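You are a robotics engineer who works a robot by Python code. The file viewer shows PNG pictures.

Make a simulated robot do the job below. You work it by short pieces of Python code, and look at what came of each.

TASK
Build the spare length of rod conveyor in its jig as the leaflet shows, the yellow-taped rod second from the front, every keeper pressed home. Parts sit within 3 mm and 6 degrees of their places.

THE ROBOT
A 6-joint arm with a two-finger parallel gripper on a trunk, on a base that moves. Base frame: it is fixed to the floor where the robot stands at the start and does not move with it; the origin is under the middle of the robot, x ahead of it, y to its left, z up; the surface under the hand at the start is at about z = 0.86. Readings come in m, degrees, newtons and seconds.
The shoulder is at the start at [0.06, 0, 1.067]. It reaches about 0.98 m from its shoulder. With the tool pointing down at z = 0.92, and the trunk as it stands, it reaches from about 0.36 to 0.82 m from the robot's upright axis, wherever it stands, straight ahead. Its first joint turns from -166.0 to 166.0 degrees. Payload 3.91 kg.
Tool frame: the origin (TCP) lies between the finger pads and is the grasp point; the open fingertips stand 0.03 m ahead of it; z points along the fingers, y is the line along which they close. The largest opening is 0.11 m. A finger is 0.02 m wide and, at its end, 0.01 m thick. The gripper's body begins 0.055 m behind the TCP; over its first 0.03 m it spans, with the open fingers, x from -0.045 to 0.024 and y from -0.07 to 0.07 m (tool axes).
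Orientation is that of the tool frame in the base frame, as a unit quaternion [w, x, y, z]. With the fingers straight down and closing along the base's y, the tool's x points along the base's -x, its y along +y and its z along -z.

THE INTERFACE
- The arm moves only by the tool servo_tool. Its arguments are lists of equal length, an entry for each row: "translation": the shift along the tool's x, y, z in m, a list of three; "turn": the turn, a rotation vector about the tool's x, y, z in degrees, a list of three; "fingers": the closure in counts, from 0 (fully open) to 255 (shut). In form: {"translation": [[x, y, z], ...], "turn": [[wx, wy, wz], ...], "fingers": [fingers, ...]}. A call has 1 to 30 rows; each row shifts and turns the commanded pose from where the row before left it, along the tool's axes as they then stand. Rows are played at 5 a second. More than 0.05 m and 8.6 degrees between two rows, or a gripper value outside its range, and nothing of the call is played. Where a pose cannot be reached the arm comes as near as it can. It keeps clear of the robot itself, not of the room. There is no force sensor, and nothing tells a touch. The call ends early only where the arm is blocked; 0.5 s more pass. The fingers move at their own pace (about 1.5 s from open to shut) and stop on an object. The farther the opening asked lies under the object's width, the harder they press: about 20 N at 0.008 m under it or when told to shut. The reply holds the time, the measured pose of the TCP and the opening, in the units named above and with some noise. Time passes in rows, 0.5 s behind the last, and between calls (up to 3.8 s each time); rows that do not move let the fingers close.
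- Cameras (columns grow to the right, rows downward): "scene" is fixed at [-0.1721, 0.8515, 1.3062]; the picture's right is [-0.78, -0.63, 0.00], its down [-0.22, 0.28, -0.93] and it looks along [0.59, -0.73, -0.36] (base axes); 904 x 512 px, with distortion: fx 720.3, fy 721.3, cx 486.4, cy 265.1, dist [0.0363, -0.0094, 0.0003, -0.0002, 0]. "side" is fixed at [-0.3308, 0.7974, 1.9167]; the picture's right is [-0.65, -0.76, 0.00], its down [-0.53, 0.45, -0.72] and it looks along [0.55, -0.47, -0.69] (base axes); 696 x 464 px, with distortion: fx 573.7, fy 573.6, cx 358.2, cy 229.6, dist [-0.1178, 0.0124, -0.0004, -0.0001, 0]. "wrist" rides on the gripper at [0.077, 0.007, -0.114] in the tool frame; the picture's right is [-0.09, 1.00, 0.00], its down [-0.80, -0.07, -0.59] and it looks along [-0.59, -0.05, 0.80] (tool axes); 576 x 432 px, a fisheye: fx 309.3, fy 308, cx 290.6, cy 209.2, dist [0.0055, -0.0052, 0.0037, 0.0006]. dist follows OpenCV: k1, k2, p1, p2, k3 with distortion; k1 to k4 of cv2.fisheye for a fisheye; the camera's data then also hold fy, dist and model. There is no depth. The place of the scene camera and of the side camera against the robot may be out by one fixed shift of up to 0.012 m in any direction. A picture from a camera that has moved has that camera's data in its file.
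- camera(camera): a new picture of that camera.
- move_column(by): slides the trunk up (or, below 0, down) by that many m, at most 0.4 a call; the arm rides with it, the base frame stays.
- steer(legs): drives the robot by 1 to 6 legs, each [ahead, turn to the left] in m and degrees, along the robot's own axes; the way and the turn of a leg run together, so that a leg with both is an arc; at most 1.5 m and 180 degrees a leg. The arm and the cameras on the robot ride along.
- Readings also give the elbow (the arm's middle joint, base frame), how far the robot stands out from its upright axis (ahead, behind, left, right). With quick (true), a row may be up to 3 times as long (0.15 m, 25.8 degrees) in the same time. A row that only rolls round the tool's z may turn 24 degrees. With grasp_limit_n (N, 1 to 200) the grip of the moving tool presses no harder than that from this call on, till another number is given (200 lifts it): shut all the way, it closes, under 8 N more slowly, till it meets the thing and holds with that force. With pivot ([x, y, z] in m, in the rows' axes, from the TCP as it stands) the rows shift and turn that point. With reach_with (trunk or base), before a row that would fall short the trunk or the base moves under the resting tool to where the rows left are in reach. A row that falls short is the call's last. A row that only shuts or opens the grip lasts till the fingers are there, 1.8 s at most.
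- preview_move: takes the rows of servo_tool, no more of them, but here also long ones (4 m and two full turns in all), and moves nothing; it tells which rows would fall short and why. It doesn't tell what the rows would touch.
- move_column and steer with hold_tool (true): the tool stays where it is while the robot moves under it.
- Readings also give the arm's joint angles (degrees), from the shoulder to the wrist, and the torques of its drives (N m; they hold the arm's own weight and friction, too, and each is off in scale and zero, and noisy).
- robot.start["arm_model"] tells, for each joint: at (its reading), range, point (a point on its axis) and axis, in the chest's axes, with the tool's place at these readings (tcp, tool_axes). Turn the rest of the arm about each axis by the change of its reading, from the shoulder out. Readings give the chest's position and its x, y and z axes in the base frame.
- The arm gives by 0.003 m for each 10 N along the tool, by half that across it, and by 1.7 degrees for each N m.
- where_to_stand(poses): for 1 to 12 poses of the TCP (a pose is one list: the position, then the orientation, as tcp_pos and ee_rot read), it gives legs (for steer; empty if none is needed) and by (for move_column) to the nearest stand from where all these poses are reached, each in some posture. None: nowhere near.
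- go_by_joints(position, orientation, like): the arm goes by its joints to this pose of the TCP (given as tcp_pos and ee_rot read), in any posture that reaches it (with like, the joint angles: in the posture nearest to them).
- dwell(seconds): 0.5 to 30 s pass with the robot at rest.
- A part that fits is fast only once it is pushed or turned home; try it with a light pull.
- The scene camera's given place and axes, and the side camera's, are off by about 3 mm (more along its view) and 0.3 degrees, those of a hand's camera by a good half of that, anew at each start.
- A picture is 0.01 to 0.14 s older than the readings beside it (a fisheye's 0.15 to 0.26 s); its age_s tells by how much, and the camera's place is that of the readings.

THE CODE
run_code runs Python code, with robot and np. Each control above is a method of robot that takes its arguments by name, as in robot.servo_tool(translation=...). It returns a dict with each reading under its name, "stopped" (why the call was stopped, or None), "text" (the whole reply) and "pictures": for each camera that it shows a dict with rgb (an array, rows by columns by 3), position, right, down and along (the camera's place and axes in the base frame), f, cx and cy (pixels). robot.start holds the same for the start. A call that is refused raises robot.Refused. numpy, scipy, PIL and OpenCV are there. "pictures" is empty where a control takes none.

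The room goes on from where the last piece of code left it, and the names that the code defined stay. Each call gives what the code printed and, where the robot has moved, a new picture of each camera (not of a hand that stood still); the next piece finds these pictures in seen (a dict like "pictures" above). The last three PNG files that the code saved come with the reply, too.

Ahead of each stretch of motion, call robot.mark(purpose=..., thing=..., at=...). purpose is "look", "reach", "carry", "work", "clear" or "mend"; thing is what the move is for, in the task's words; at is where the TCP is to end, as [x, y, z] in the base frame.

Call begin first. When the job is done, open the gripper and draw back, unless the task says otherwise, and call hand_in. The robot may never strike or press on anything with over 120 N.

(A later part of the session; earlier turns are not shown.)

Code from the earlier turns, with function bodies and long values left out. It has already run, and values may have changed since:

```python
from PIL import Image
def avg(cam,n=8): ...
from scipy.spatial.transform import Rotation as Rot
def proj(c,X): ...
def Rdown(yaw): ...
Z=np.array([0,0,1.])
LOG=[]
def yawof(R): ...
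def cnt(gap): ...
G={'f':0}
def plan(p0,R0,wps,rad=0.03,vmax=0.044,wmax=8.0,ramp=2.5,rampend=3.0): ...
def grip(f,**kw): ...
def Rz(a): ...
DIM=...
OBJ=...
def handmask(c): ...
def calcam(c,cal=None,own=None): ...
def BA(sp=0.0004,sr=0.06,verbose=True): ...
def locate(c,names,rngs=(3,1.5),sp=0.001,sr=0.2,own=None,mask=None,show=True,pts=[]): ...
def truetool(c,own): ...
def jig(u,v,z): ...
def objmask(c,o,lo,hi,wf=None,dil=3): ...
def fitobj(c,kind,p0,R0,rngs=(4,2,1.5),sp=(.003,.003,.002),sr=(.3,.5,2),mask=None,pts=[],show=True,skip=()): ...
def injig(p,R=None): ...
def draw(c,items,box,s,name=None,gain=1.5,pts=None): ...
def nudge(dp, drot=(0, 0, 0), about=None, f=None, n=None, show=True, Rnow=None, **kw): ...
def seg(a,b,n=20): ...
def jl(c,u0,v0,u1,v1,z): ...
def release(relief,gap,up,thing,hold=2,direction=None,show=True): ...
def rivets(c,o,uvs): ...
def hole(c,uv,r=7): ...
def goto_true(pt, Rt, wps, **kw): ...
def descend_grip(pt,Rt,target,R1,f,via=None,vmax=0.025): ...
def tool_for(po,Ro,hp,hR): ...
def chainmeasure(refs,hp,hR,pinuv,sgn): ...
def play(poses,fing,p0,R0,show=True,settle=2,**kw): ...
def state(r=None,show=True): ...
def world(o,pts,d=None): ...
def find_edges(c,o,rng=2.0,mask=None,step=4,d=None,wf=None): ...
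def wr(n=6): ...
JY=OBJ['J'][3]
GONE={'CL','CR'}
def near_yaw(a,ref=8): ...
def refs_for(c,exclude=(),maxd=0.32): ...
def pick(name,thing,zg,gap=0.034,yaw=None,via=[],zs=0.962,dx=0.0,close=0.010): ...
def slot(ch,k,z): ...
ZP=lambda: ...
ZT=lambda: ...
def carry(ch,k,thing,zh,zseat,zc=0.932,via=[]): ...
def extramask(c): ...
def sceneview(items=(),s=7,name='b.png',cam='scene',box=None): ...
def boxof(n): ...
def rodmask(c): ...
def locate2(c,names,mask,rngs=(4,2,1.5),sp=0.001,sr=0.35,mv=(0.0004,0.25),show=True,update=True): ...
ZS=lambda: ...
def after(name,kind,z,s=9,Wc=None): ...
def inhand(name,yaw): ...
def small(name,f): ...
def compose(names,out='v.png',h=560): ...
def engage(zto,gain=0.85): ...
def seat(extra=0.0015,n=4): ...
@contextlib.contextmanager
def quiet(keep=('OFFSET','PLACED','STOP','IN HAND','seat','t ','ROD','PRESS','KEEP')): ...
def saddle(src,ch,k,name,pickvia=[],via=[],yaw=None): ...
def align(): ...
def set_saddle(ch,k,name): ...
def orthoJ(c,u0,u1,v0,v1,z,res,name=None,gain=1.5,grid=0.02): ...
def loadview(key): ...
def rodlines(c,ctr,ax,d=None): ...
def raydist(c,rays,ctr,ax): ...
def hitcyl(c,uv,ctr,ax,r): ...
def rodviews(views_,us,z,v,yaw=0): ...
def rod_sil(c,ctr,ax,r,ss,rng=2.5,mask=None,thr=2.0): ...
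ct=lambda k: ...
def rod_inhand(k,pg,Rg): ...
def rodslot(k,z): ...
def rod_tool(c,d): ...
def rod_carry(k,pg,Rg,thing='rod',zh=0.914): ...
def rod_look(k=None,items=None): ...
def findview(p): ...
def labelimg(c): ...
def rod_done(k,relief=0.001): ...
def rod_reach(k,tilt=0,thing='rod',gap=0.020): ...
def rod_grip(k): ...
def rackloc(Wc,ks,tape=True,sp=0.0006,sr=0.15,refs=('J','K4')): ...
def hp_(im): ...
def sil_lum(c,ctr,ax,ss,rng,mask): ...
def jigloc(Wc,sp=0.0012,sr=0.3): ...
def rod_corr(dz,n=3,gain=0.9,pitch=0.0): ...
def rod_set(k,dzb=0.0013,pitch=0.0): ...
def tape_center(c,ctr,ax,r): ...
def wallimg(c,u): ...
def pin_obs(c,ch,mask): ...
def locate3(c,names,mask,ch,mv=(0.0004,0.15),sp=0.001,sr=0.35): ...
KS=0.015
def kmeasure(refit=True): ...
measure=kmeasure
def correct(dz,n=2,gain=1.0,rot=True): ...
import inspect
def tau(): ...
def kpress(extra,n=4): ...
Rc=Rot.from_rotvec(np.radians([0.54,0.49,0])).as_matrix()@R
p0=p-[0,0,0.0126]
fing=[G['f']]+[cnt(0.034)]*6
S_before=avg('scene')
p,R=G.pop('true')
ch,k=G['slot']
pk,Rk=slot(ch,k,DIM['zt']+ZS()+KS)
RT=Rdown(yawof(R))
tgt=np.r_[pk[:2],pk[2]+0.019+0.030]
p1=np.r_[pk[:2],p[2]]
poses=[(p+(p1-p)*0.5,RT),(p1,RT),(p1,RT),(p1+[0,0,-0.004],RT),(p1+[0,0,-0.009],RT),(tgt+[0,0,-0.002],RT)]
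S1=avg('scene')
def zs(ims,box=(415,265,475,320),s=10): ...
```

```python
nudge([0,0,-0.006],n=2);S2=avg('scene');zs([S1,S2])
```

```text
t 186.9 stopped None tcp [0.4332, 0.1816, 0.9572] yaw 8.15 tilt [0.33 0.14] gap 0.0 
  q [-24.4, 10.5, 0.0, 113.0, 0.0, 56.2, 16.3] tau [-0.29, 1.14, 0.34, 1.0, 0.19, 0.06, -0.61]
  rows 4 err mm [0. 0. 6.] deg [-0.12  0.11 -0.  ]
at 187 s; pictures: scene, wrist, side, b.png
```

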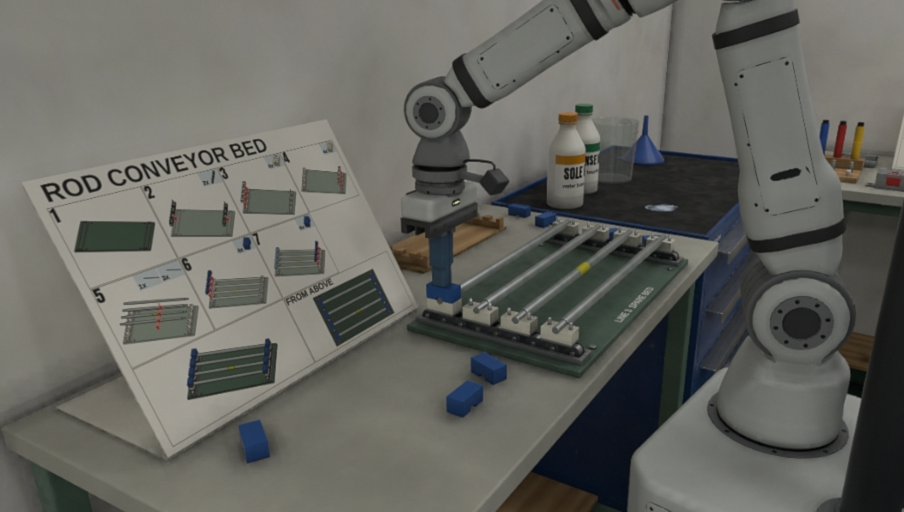

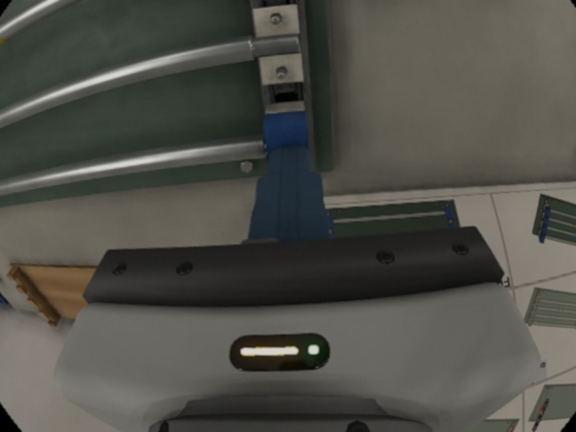

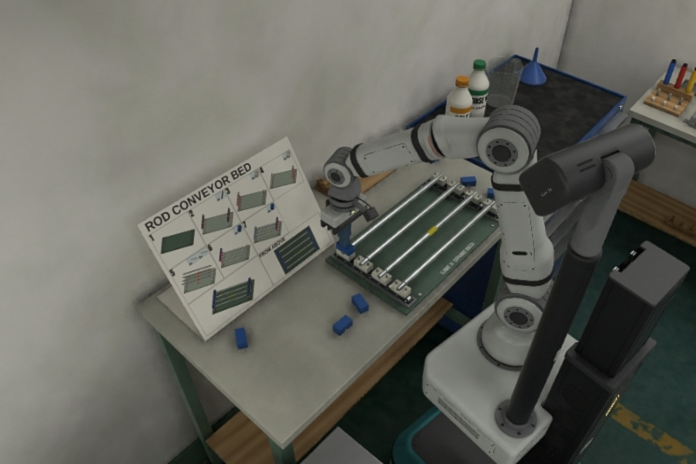

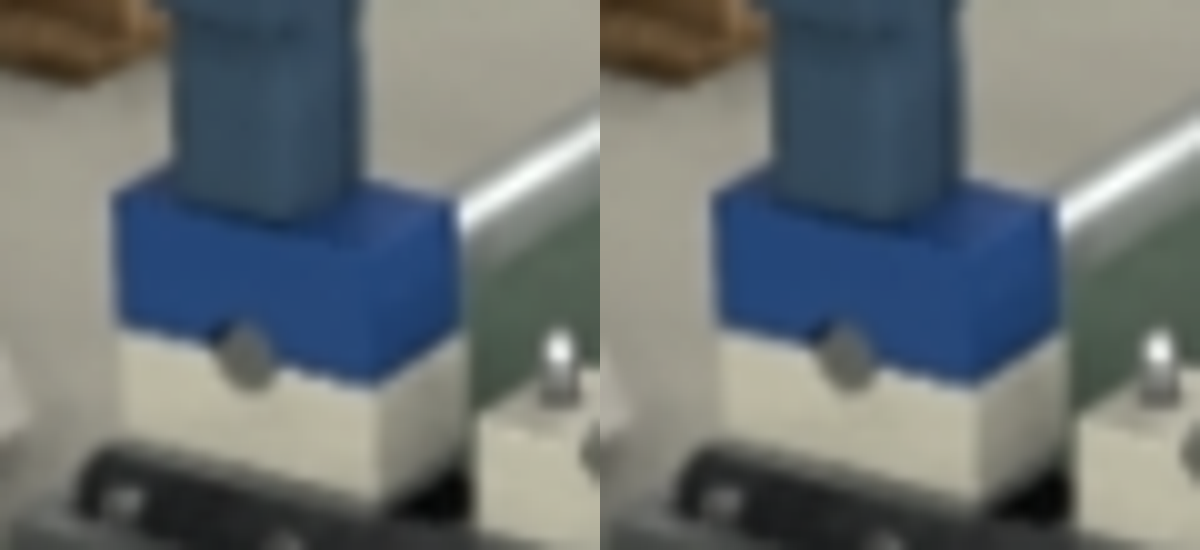

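```python
print(DIM)
Sa=avg('scene',24) if 'n' in inspect.signature(avg).parameters else avg('scene')
def zc(i,box,s,lo,hi,ch=None):
    a=i['f32'][box[1]:box[3],box[0]:box[2]]
    a=np.clip((a-lo)/(hi-lo)*255,0,255).astype(np.uint8)
    return np.array(Image.fromarray(a).resize(((box[2]-box[0])*s,(box[3]-box[1])*s),Image.BICUBIC))
box=(420,275,510,332)
Image.fromarray(np.vstack([zc(G['Sx'],box,14,70,175),zc(Sa,box,14,70,175)])).save('b.png')
```

```text
{'zt': np.float64(0.8574029607576973), 'kL': np.float64(0.041931984232666863), 'kW': np.float64(0.021875520288355287), 'kH': np.float64(0.01907499157084186), 'sH': np.float64(0.014943307304915457), 'pitch': np.float64(0.029103894675572787), 'pL': np.float64(0.04214529318510835), 'pW': np.float64(0.021858389100358505), 'cH': np.float64(0.01958182191559085), 'tLi': np.float64(0.2385200164113397), 'tWi': np.float64(0.021014459604832766), 'tLo': np.float64(0.24890169917147742), 'tWo': np.float64(0.031634913245967115), 'tH': np.float64(0.015712100313084093), 'tS': np.float64(0.39059962684200306), 'sL': np.float64(0.0423622246053908), 'sW': np.float64(0.022300480630921042), 'sG': np.float64(0.011077431935877942), 'pinH': np.float64(0.04488430049911154), 'fl': np.float64(0.010102853954869971)}
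at 187 s; pictures: b.png
```

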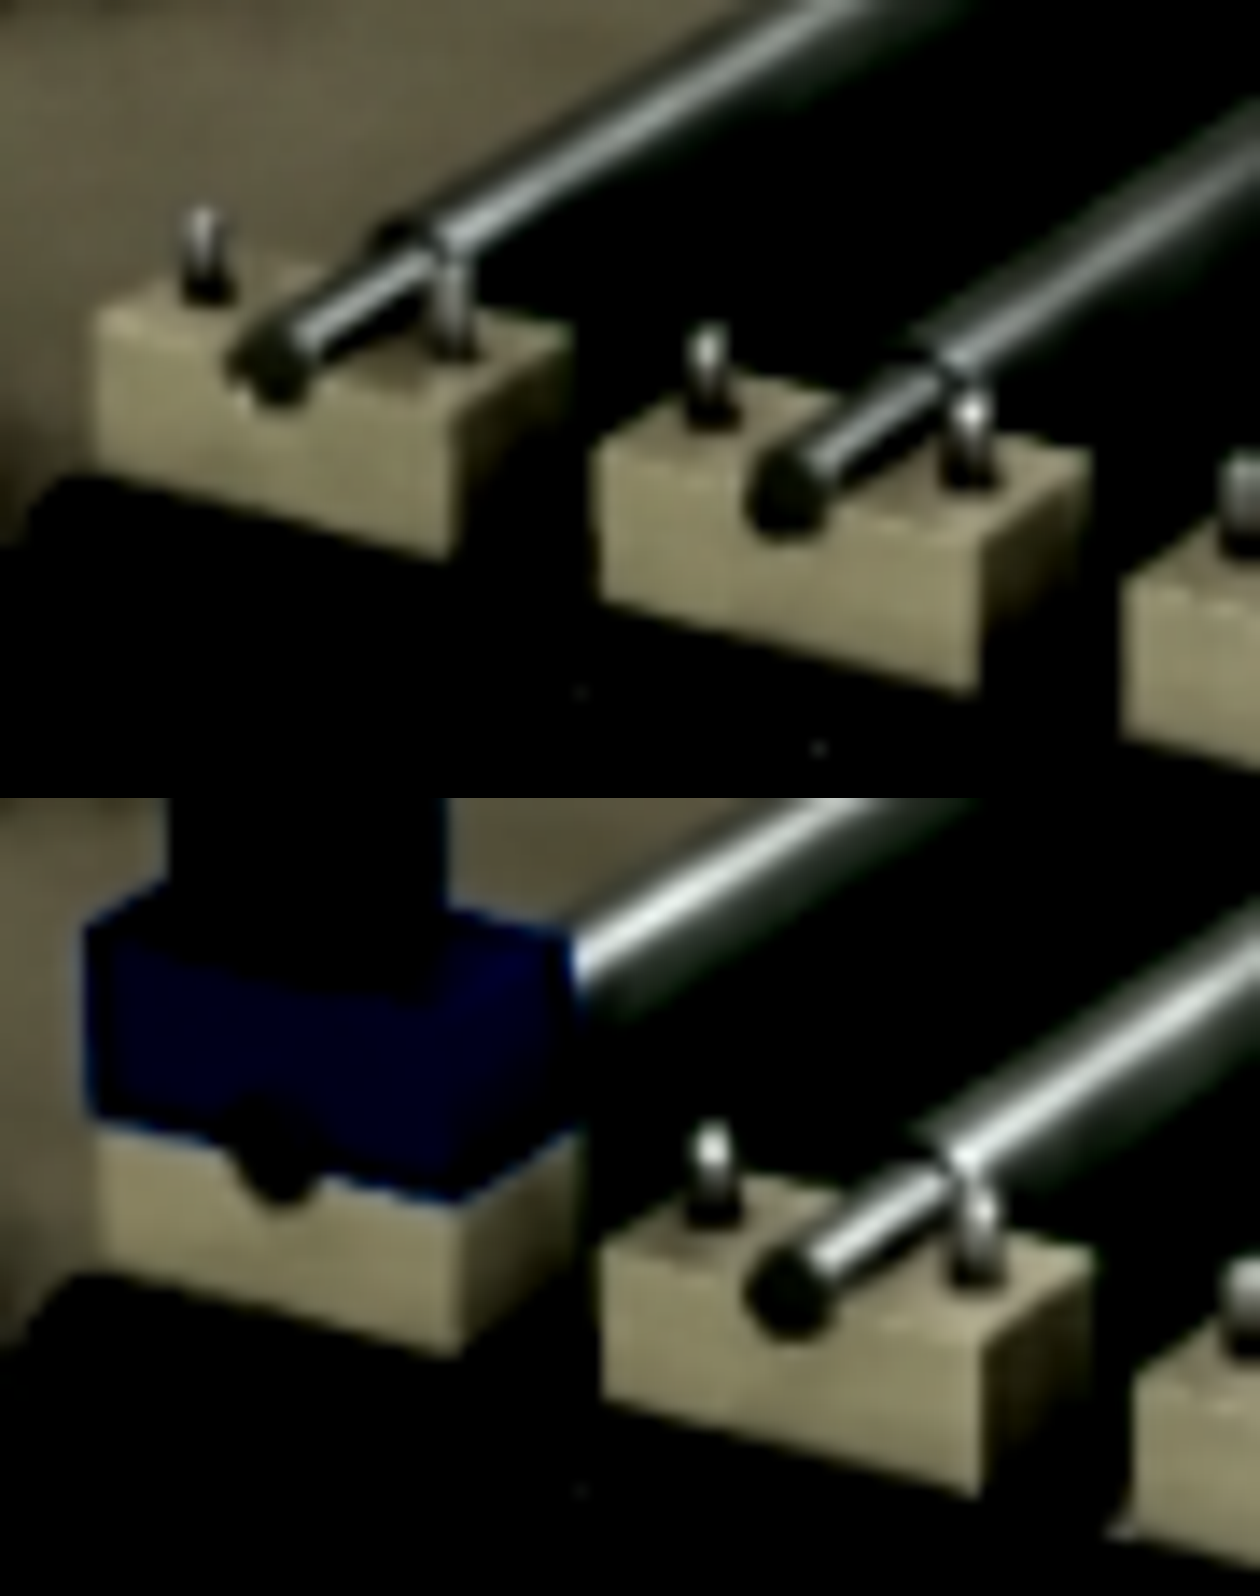

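```python
np.set_printoptions(linewidth=200)
for nm,I in (('before',G['Sx']),('now',Sa)):
    a=I['f32']
    for x in (430,433,446,449,455,457):
        print(nm,x,'R',np.round(a[292:320,x,0]).astype(int))
c=calcam(Sa);pk,Rk=slot('CL2',3,DIM['zt']+ZS())
for z in (0,0.015,0.016,0.017,0.034):
    print(z,np.round(proj(c,pk+np.array([[0.021,0.011,z],[-0.021,0.011,z],[-0.021,-0.011,z]])@Rk.T),2).tolist())
```

```text
before 430 R [107 107 108 115 124 130 133 130 127 126 126 125 125 124 123 120 115  93  66  43  29  25  21  19  19  17  23  40]
before 433 R [103  94  85  78  91 122 130 134 129 127 127 127 125 124 122 120 117 110  86  64  36  22  22  22  20  20  18  26]
before 446 R [ 82  84  98 126 125  88  63  77  98 104 114 126 125 122 122 122 121 120 120 120 116  97  68  49  35  30  29  26]
before 449 R [ 90 121 129  92  64  66  79  89  97 102 108 118 126 124 123 122 122 122 121 120 118 111  87  65  45  31  29  28]
before 455 R [ 76  61  51  45  59  95 116 116 113 114 103  86  80  81  80  76  73  69  66  65  58  45  29  10  12  28  34  34]
before 457 R [ 61  54  50  49  54  81 113 122 115  96  82  80  77  74  70  65  61  58  54  48  42  23   8   4  10  26  35  36]
now 430 R [ 25  25  25  26  26  35  73 115 126 126 126 126 126 125 123 119 112  89  66  44  29  25  22  19  18  17  22  37]
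now 433 R [ 25  25  25  26  26  27  44  94 124 127 127 126 126 125 123 120 117 105  81  64  37  22  22  21  20  20  18  24]
now 446 R [ 26  26  26  26  26  26  26  27  28  32  68 120 126 125 124 124 124 123 122 120 115  87  64  50  36  32  29  27]
now 449 R [ 26  26  26  26  26  26  26  26  27  28  39  81 122 126 125 124 125 124 123 120 117 109  80  63  46  32  28  28]
now 455 R [25 24 24 22 22 22 21 20 25 50 86 98 97 95 94 93 91 88 85 81 74 55 38 18 14 30 34 34]
now 457 R [24 23 22 21 21 21 21 28 58 88 96 91 90 90 89 86 83 80 76 65 52 34 13  3 11 29 35 35]
0 [[426.21, 308.01], [451.83, 314.57], [460.68, 308.71]]
0.015 [[425.86, 297.96], [451.61, 304.34], [460.51, 298.64]]
0.016 [[425.84, 297.28], [451.59, 303.65], [460.5, 297.96]]
0.017 [[425.81, 296.61], [451.58, 302.97], [460.49, 297.28]]
0.034 [[425.41, 285.07], [451.33, 291.22], [460.3, 285.72]]
at 187 s; pictures: none, as the robot has not moved
```

```python
def edge_y(a,x,y0,y1,ch=0,frac=0.5):
    v=a[y0:y1+1,x,ch].astype(float);lo,hi=v[:2].mean(),v[-2:].mean();t=lo+(hi-lo)*frac
    s=np.sign(hi-lo)
    for i in range(len(v)-1):
        if s*(v[i]-t)<=0<s*(v[i+1]-t): return y0+i+(t-v[i])/(v[i+1]-v[i])
    return np.nan
seenids=set()
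for r,_ in LOG[-14:]:
    if id(r) in seenids or 'scene' not in r.get('pictures',{}): continue
    seenids.add(id(r));a=r['pictures']['scene']['rgb']
    f=[edge_y(a,x,int(302-(x-454)*0.64)-12,int(302-(x-454)*0.64)+4) for x in (453,454,455,456,457,458)]
    o=[edge_y(a,x,290,307) for x in (447,448,449)]
    print(r['clock'],r['tcp_pos'],'front',np.round(np.mean(f),2),'outer',np.round(np.mean(o),2))
for I in (S_before,S1,S2,Sa):
    a=I['f32'];f=[edge_y(a,x,int(302-(x-454)*0.64)-12,int(302-(x-454)*0.64)+4) for x in (453,454,455,456,457,458)]
    o=[edge_y(a,x,290,307) for x in (447,448,449)];b=[edge_y(a,x,290,303) for x in (428,429,430,431,432)]
    print(np.round([np.mean(f),np.mean(o),np.mean(b)],2))
a=Sa['f32']
for x in (427,428,429,454,456,458): print(x,np.round(a[276:292,x,0]).astype(int))
for y in (287,290,293): print(y,np.round(a[y,420:432,0]).astype(int),np.round(a[y,455:468,2]).astype(int))
for y in (301,304): print(y,np.round(a[y,420:432,0]).astype(int),np.round(a[y,455:468,0]).astype(int))
```

```text
[301.12 302.53 298.12]
[300.97 302.54 298.02]
[300.97 302.53 298.05]
[300.96 302.53 298.05]
427 [ 99 103 105 105 105 106 102  78  42  28  27  29  30  31  31  31]
428 [ 99 103 105 105 105 105  91  57  34  28  26  26  25  25  26  25]
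429 [101 104 105 105 105  98  71  42  32  28  26  25  25  25  25  25]
454 [104 104 104 104 105 105 101  78  45  36  36  35  33  28  26  25]
456 [104 103 104 104 105 105 105  97  61  41  39  34  28  25  25  25]
458 [104 103 103 103 104 104 104 100  77  47  34  28  25  25  25  24]
287 [109 108 108 108 110 103  56  29  26  25  25  25] [ 88  88  86  81  70  92 140 121  99  89  86  84  82]
290 [108 107 107 108 109 103  60  31  26  25  24  25] [82 82 81 79 73 71 79 72 70 72 71 65 59]
293 [106 106 106 107 108 104  69  34  25  25  25  25] [80 78 77 76 72 67 70 63 58 56 55 55 55]
301 [104 105 106 107 107 107 109 120 126 126 126 126] [ 50  75  88  97 100  97  81  53  46  47  48  49  50]
304 [100 101 103 105 105 106 108 118 125 126 126 126] [97 93 90 89 89 88 74 50 45 52 64 80 93]
at 187 s; pictures: none, as the robot has not moved
```

```python
p,R=state(show=False);RT=Rdown(yawof(R))
p0=p-[0,0,0.0135];pg=p-[0,0,0.0085]-Rz(JY)@[0.0003,0.0008,0]
robot.mark(purpose='reach',thing='keeper',at=[float(x) for x in pg])
up=p+[0,0,0.004]
poses=[(p-[0,0,0.005],R),(p+[0,0,0.002],R),(up,R),(up,R),(up,R),(up,R),(pg+[0,0,0.008],R),(pg+[0,0,0.003],R),(pg,R),(pg,R),(pg,R)]
fing=[255,255,255]+[cnt(0.034)]*7+[cnt(0.010)]
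play(poses,fing,p0,R)
P0=avg('scene',12);W0=wr();zs([Sa,P0])
```

```text
t 190.7 stopped None tcp [0.433, 0.1805, 0.9483] yaw 7.91 tilt [ 0.24 -0.1 ] gap 0.0215 
  q [-24.3, 10.9, 0.0, 113.8, -0.2, 55.2, 16.4] tau [0.35, -10.13, 0.32, -10.5, -0.01, 0.25, -0.6]
  rows 13 err mm [-0.01 -0.27 -0.4 ] deg [-0.24  0.1  -0.24]
at 191 s; pictures: scene, wrist, side, b.png
```

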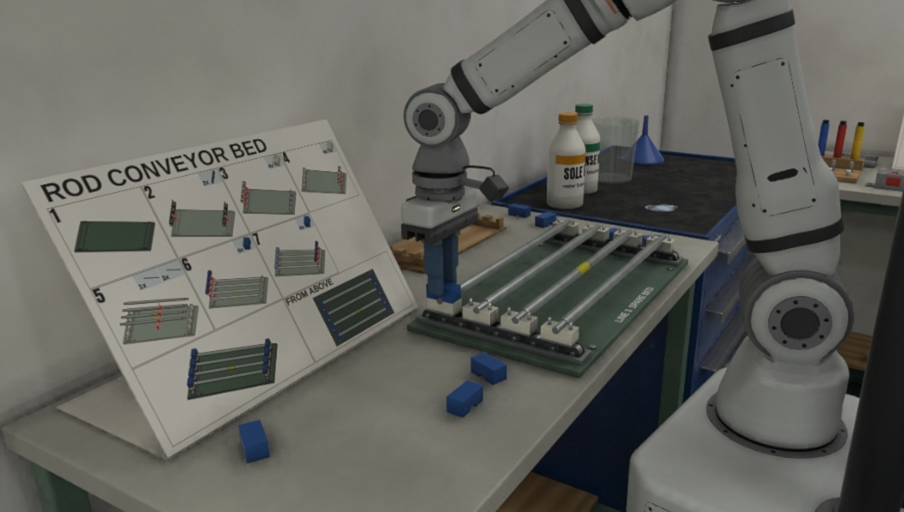

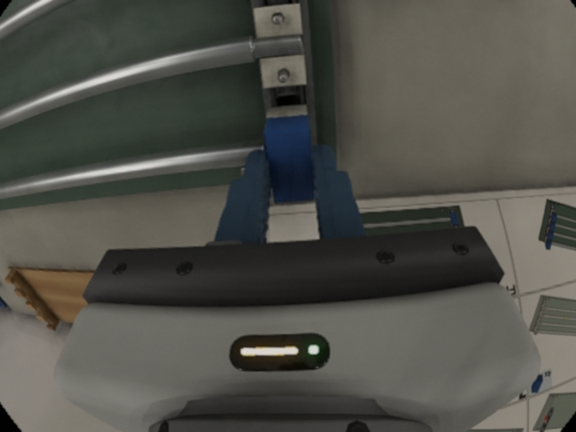

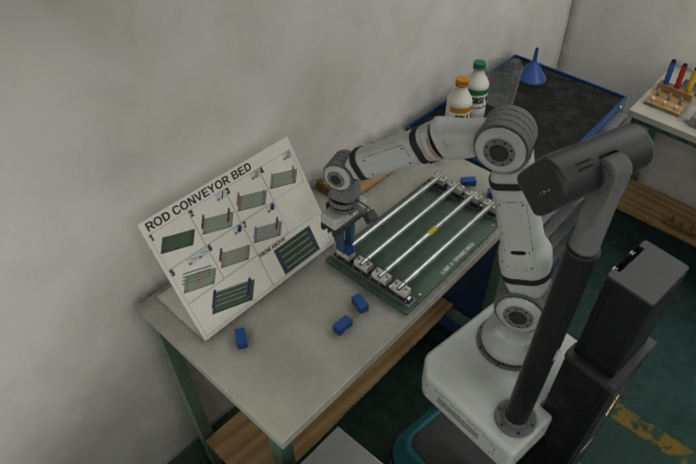

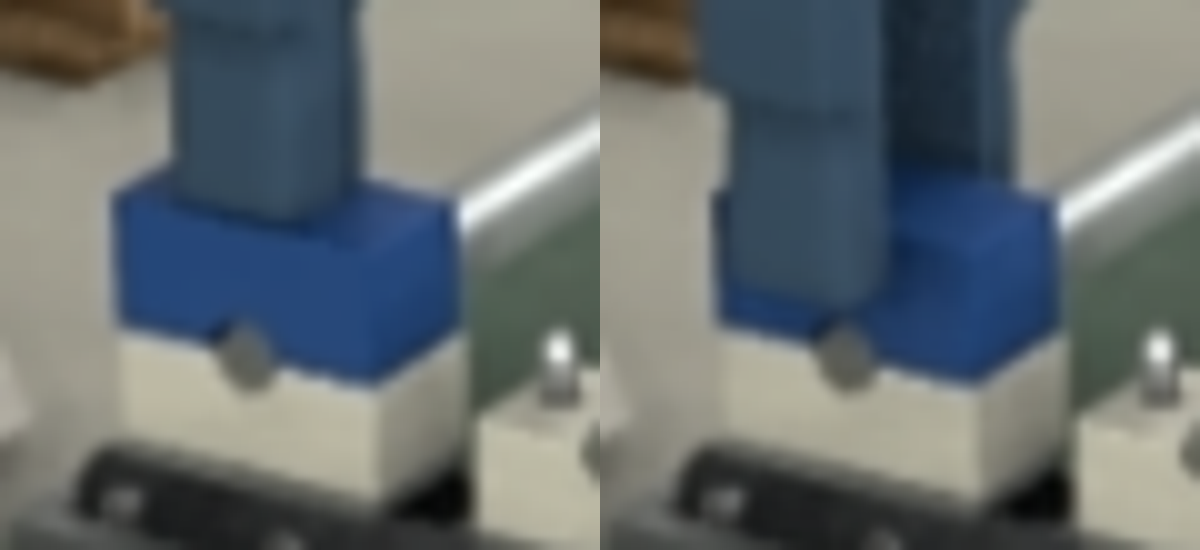

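```python
p,R=state(show=False)
robot.mark(purpose='work',thing='keeper',at=[float(x) for x in p+[0,0,0.003]])
nudge([0,0,0.0035],n=2)
P1=avg('scene',12);W1=wr();zs([P0,P1],box=(410,270,500,345),s=9)
for I in (P0,P1):
    a=I['f32'];f=[edge_y(a,x,int(302-(x-454)*0.64)-12,int(302-(x-454)*0.64)+4) for x in (453,454,455,456,457,458)]
    print('keeper edge',np.round(np.mean(f),2),'saddle bottom',np.round(np.mean([edge_y(a,x,305,318) for x in (445,446,447,448,449)]),2),'next saddle bottom',np.round(np.mean([edge_y(a,x,314,328) for x in (483,484,485,486,487)]),2))
```

```text
t 191.6 stopped None tcp [0.4339, 0.1807, 0.9514] yaw 8.02 tilt [ 0.47 -0.08] gap 0.0215 
  q [-24.4, 10.6, 0.0, 113.8, -0.3, 55.2, 16.5] tau [-0.01, -11.84, 0.04, -13.65, 0.2, 0.14, -0.57]
  rows 4 err mm [ 0.9  0.2 -0.4] deg [ 0.02 -0.23  0.11]
keeper edge 300.85 saddle bottom 313.57 next saddle bottom 323.57
keeper edge 299.59 saddle bottom 312.58 next saddle bottom 322.86
at 192 s; pictures: scene, wrist, side, b.png
```

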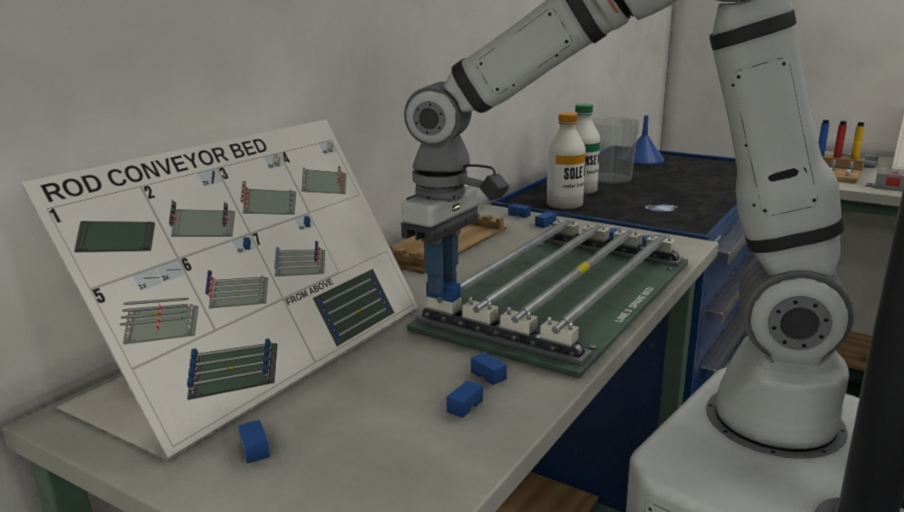

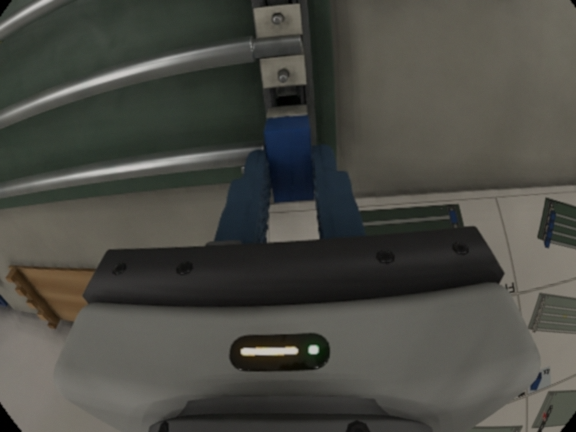

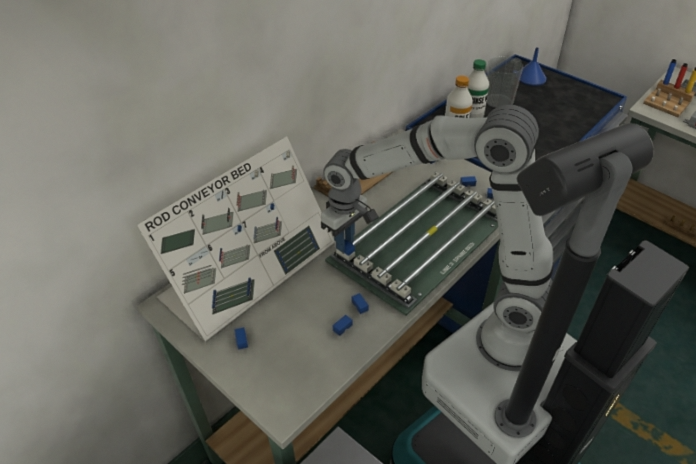

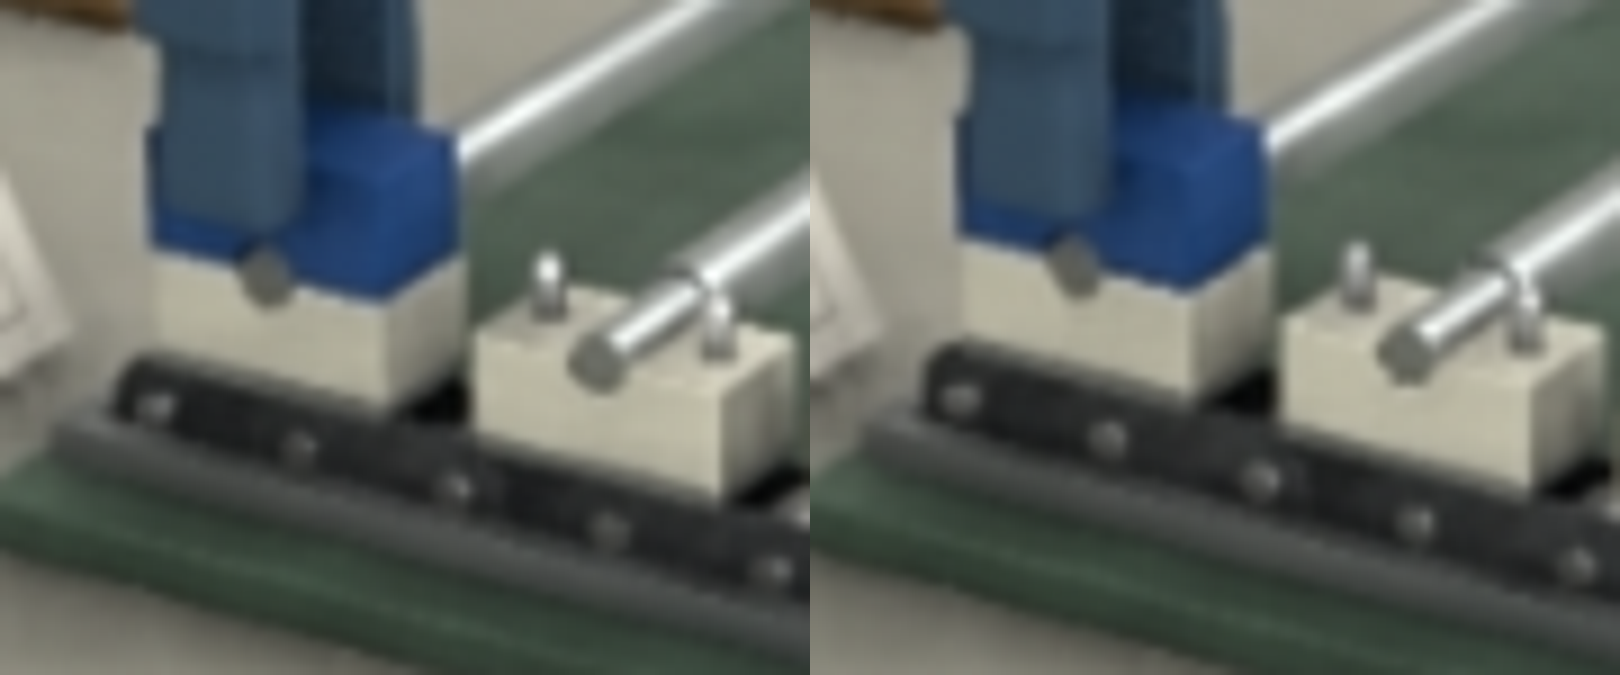

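```python
nudge([-0.0004,0,-0.0035-0.012],n=3)
P2=avg('scene',12);W2=wr();zs([P0,P2],box=(410,270,500,345),s=9)
def kedges(W):
    a=W['f32'];return np.round([np.mean([edge_y(a,x,108,126) for x in range(278,300,3)]),np.mean([edge_y(a,x,192,214) for x in range(282,306,3)])],2)
for W in (W0,W1,W2): print(kedges(W))
for I in (P0,P2):
    a=I['f32'];f=[edge_y(a,x,int(302-(x-454)*0.64)-12,int(302-(x-454)*0.64)+4) for x in (453,454,455,456,457,458)]
    print('keeper edge',np.round(np.mean(f),2),'saddle bottom',np.round(np.mean([edge_y(a,x,305,318) for x in (445,446,447,448,449)]),2),'next saddle bottom',np.round(np.mean([edge_y(a,x,314,328) for x in (483,484,485,486,487)]),2))
```

```text
t 192.9 stopped None tcp [0.4336, 0.1815, 0.948] yaw 8.02 tilt [0.8  0.06] gap 0.0217 
  q [-24.4, 11.0, 0.0, 114.1, -0.4, 54.3, 16.6] tau [-0.73, -1.65, 0.04, -1.1, 0.89, 0.24, -0.54]
  rows 5 err mm [ 0.1  0.8 12.1] deg [ 0.14 -0.33  0.  ]
[116.26 203.33]
[116.54 201.56]
[116.95 202.95]
keeper edge 300.85 saddle bottom 313.57 next saddle bottom 323.57
keeper edge 300.8 saddle bottom 313.86 next saddle bottom 323.69
at 193 s; pictures: scene, wrist, side, b.png
```

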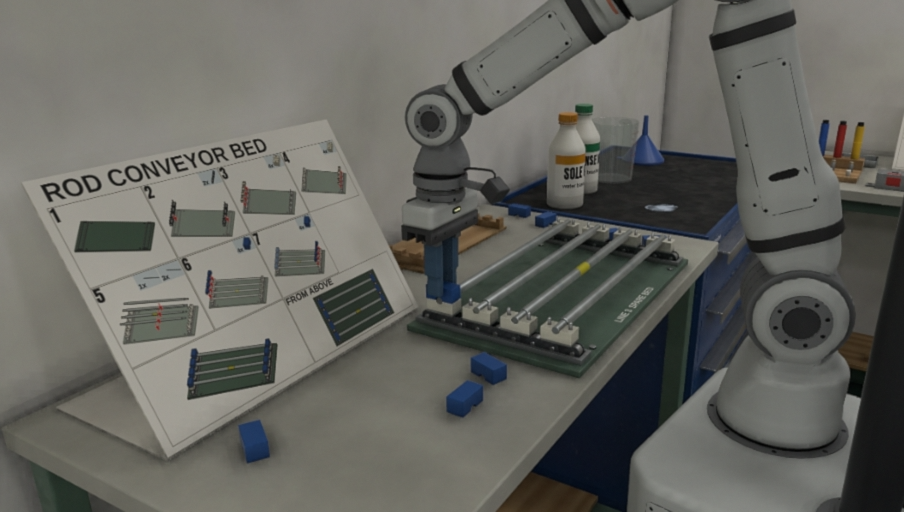

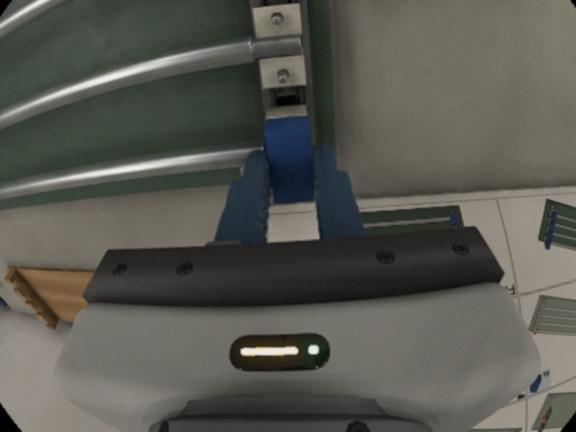

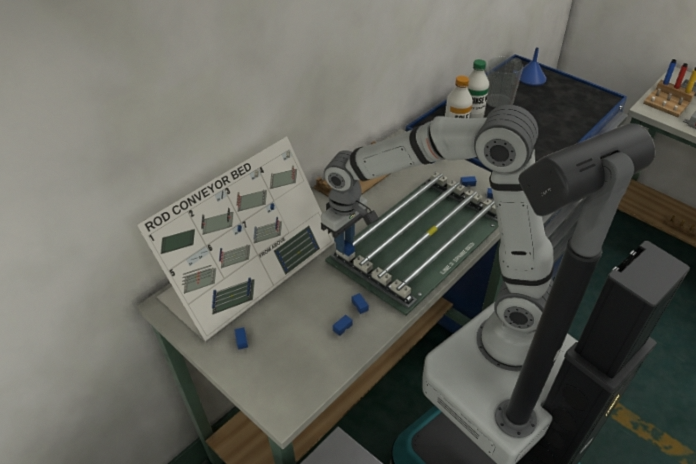

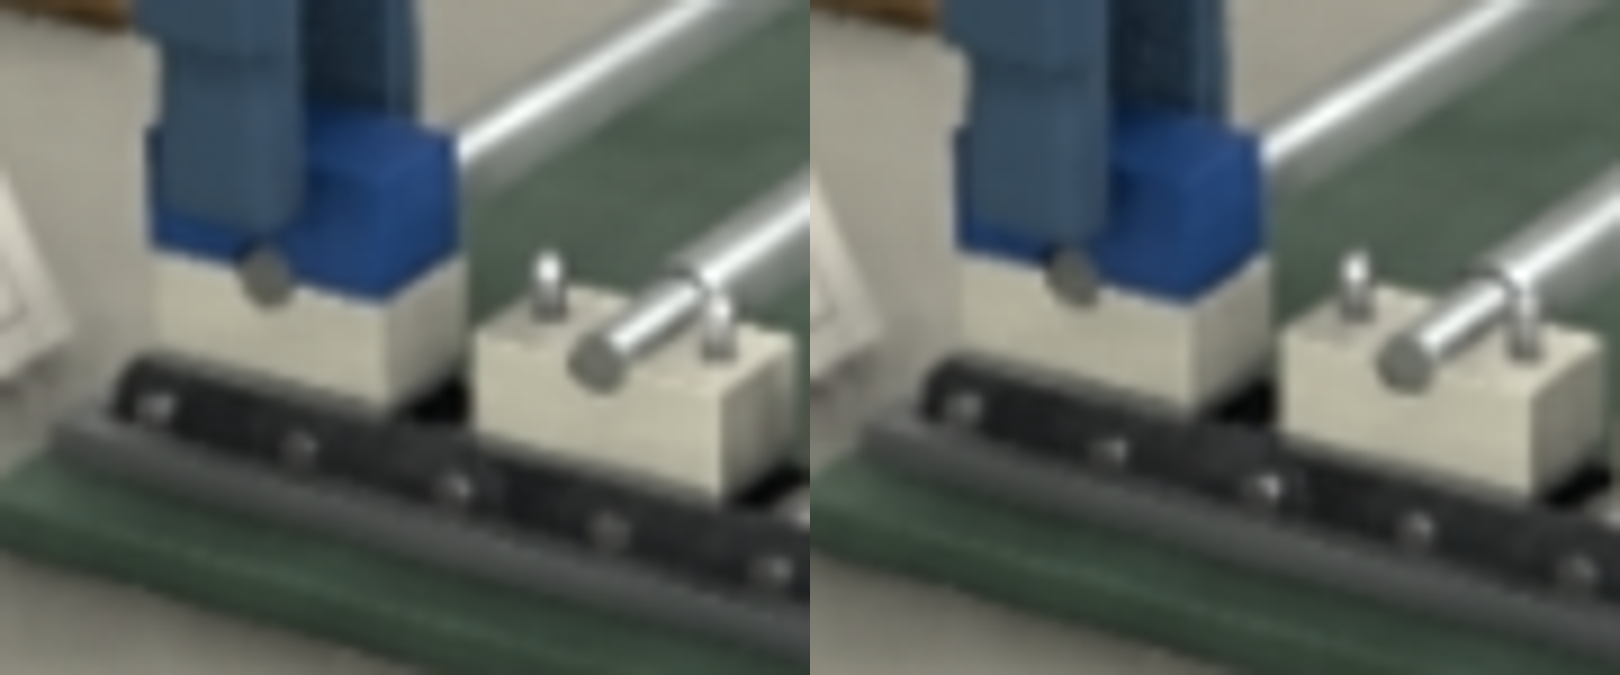

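```python
def krelease(pre,up=0.032,show=True):
    p,R=state(show=False)
    robot.mark(purpose='clear',thing='keeper',at=[float(x) for x in p+Z*up])
    p0=p-Z*pre
    poses=[(p-Z*pre*0.4,R),(p,R),(p,R)]+plan(p,R,[(p+Z*up,R)],vmax=0.03,ramp=2,rampend=1.5)
    fing=[G['f']]+[cnt(0.034)]*(len(poses)-1)
    return play(poses,fing,p0,R,show=show)
krelease(0.012)
after('QL3','K',ZS()+0.015)
```

```text
t 194.5 stopped None tcp [0.4316, 0.1794, 0.9821] yaw 8.02 tilt [0.45 0.15] gap 0.0346 
  q [-24.3, 8.5, 0.0, 111.4, -0.1, 59.7, 16.3] tau [-0.41, -9.18, -0.04, -11.13, 0.09, 0.18, -0.54]
  rows 8 err mm [-2.  -2.1  2.1] deg [0.09 0.35 0.  ]
located {'J': (32, 0.13), 'PL2': (36, 0.08), 'QL3': (36, 0.15)} 
  own [ 0.62  0.69 -1.37] [0.15 0.15 0.06] sd [0.7  0.74 0.42] tool [0.4311 0.1799 0.9805] yaw 8.15 tilt [0.33 0.32]
  moved {'PL2': [-0.53, 0.04, 0.01], 'QL3': [0.39, -0.34, -0.08]}
fit K n 48 med 0.09 pts [] d [-0.26 -0.06  0.7 ] [ 0.   -0.1   0.23]
PLACED [ 0.08 -0.44  0.7 ] [ 0.   -0.1   0.15] chain [0.0001 0.1952] 0.11
at 195 s; pictures: scene, wrist, side, a.png, b.png
```

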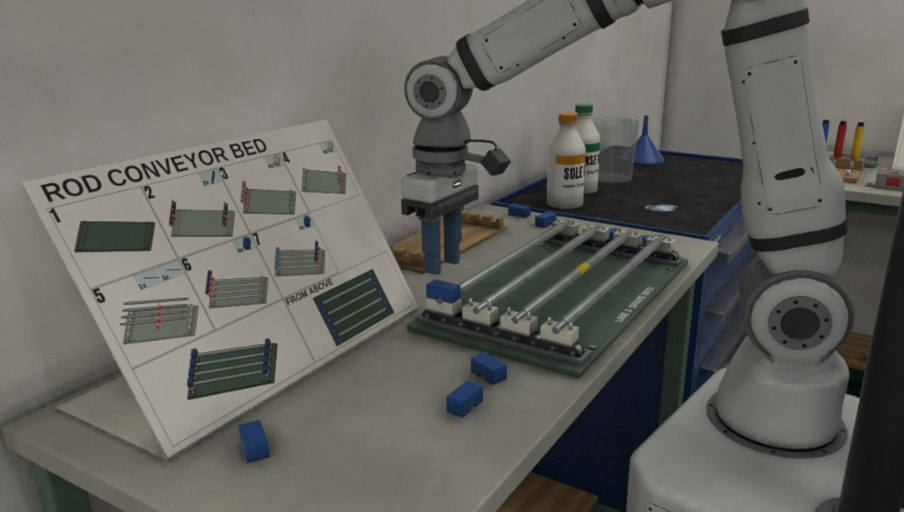

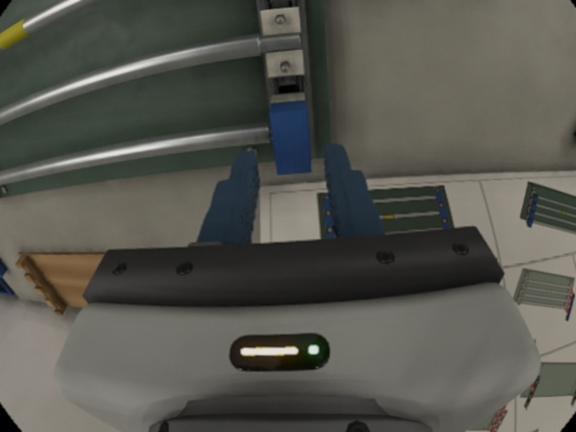

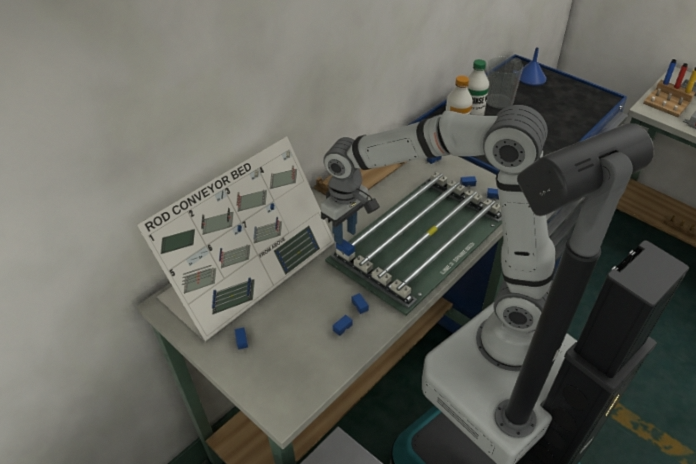

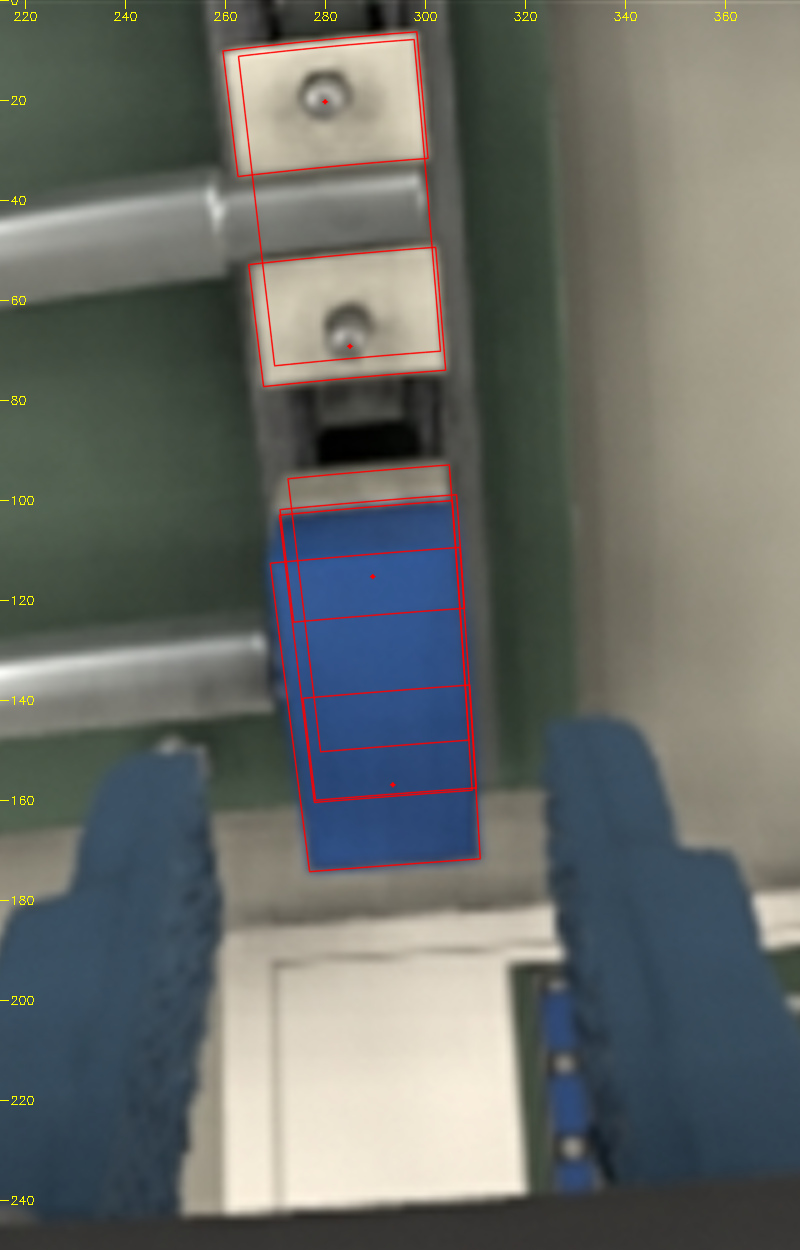

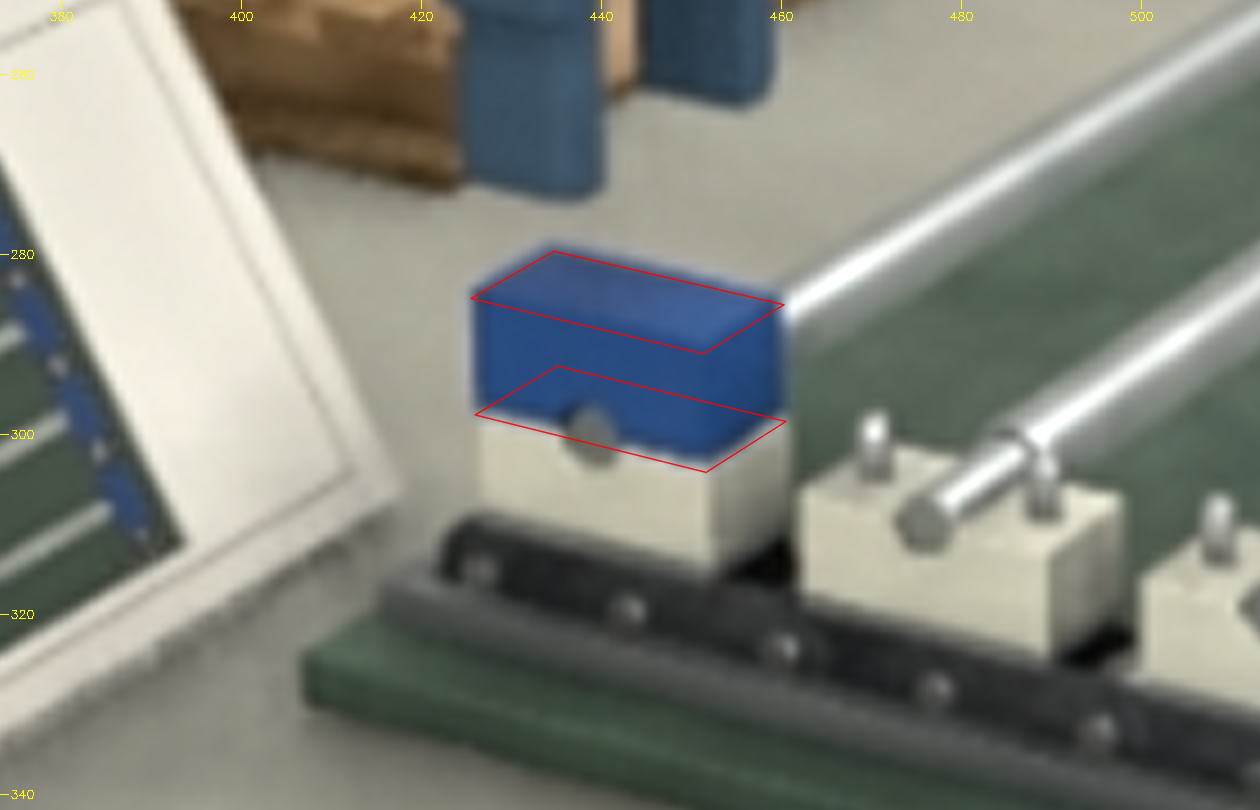

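```python
def kpick(name,zg=0.9012,gap=0.036,yaw=None,via=[],zs=0.975,close=0.010):
    o=OBJ[name];yaw=near_yaw(o[3]) if yaw is None else yaw;R1=Rdown(yaw)
    t=np.array([o[1],o[2],zg])
    robot.mark(purpose='reach',thing='keeper',at=[float(x) for x in t])
    p,R=G.pop('true',None) or state(show=False)
    poses=plan(p,R,via+[(np.r_[t[:2],zs],R1),(t+[0,0,0.020],R1)],rad=0.04,rampend=3)
    play(poses,cnt(gap),p,R,settle=2)
    G.update(pk=(name,yaw,zg,gap,close))
    return klook()
def klook():
    name,yaw,zg,gap,close=G['pk'];o=OBJ[name]
    Wg=wr();c=calcam(Wg);p,R=truetool(Wg,np.zeros(6))
    po,Ro=fitobj(c,'K',world(o,[0,0,0]),Rz(yaw),sp=(.004,.004,.001),sr=(.3,.3,3),rngs=(7,4,2,1.5),mask=handmask(Wg))
    print('SEEN',np.round(po,4),'yaw %.2f'%np.degrees(np.arctan2(Ro[1,0],Ro[0,0])),'from tool',np.round((po-p)*1000,1),'tool yaw %.2f'%yawof(R))
    draw(c,[('K',po,Ro)],(230,70,350,240),4,'c.png')
    G.update(true=(p,R),ko=(po,Ro))
def kgrip():
    name,yaw,zg,gap,close=G['pk'];p,R=G.pop('true');po,Ro=G['ko']
    yk=np.degrees(np.arctan2(Ro[1,0],Ro[0,0]));R1=Rdown(yk);t=np.r_[po[:2],zg+(po[2]-DIM['zt'])]
    OBJ[name][1:4]=[po[0],po[1],yk]
    poses=[(np.r_[p[:2]+(t-p)[:2]*a,p[2]+(t-p)[2]*b],R1) for a,b in ((0.7,0.25),(1,0.65),(1,1),(1,1),(1,1))]
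    play(poses,[cnt(gap)]*4+[cnt(close)],p,R,settle=2)
    GONE.add(name);inhand(name,yk)
kpick('K3')
```

```text
t 197.4 stopped None tcp [0.3998, 0.5082, 0.9196] yaw -24.60 tilt [ 0.04 -0.36] gap 0.0352 
  q [-54.2, 37.6, 0.0, 76.4, -0.2, 66.3, 78.8] tau [-0.03, -18.3, 0.28, -10.97, 0.21, 0.28, -0.65]
  rows 14 err mm [ 1.9  -0.03 -1.6 ] deg [-0.36 -0.04  0.02]
fit K n 68 med 0.09 pts [] d [ 0.96 -1.45 -0.74] [ 0.    0.01 -0.11]
SEEN [0.3974 0.5059 0.8567] yaw -24.72 from tool [ -1.6  -1.7 -62.9] tool yaw -24.54
at 197 s; pictures: scene, wrist, side, c.png
```

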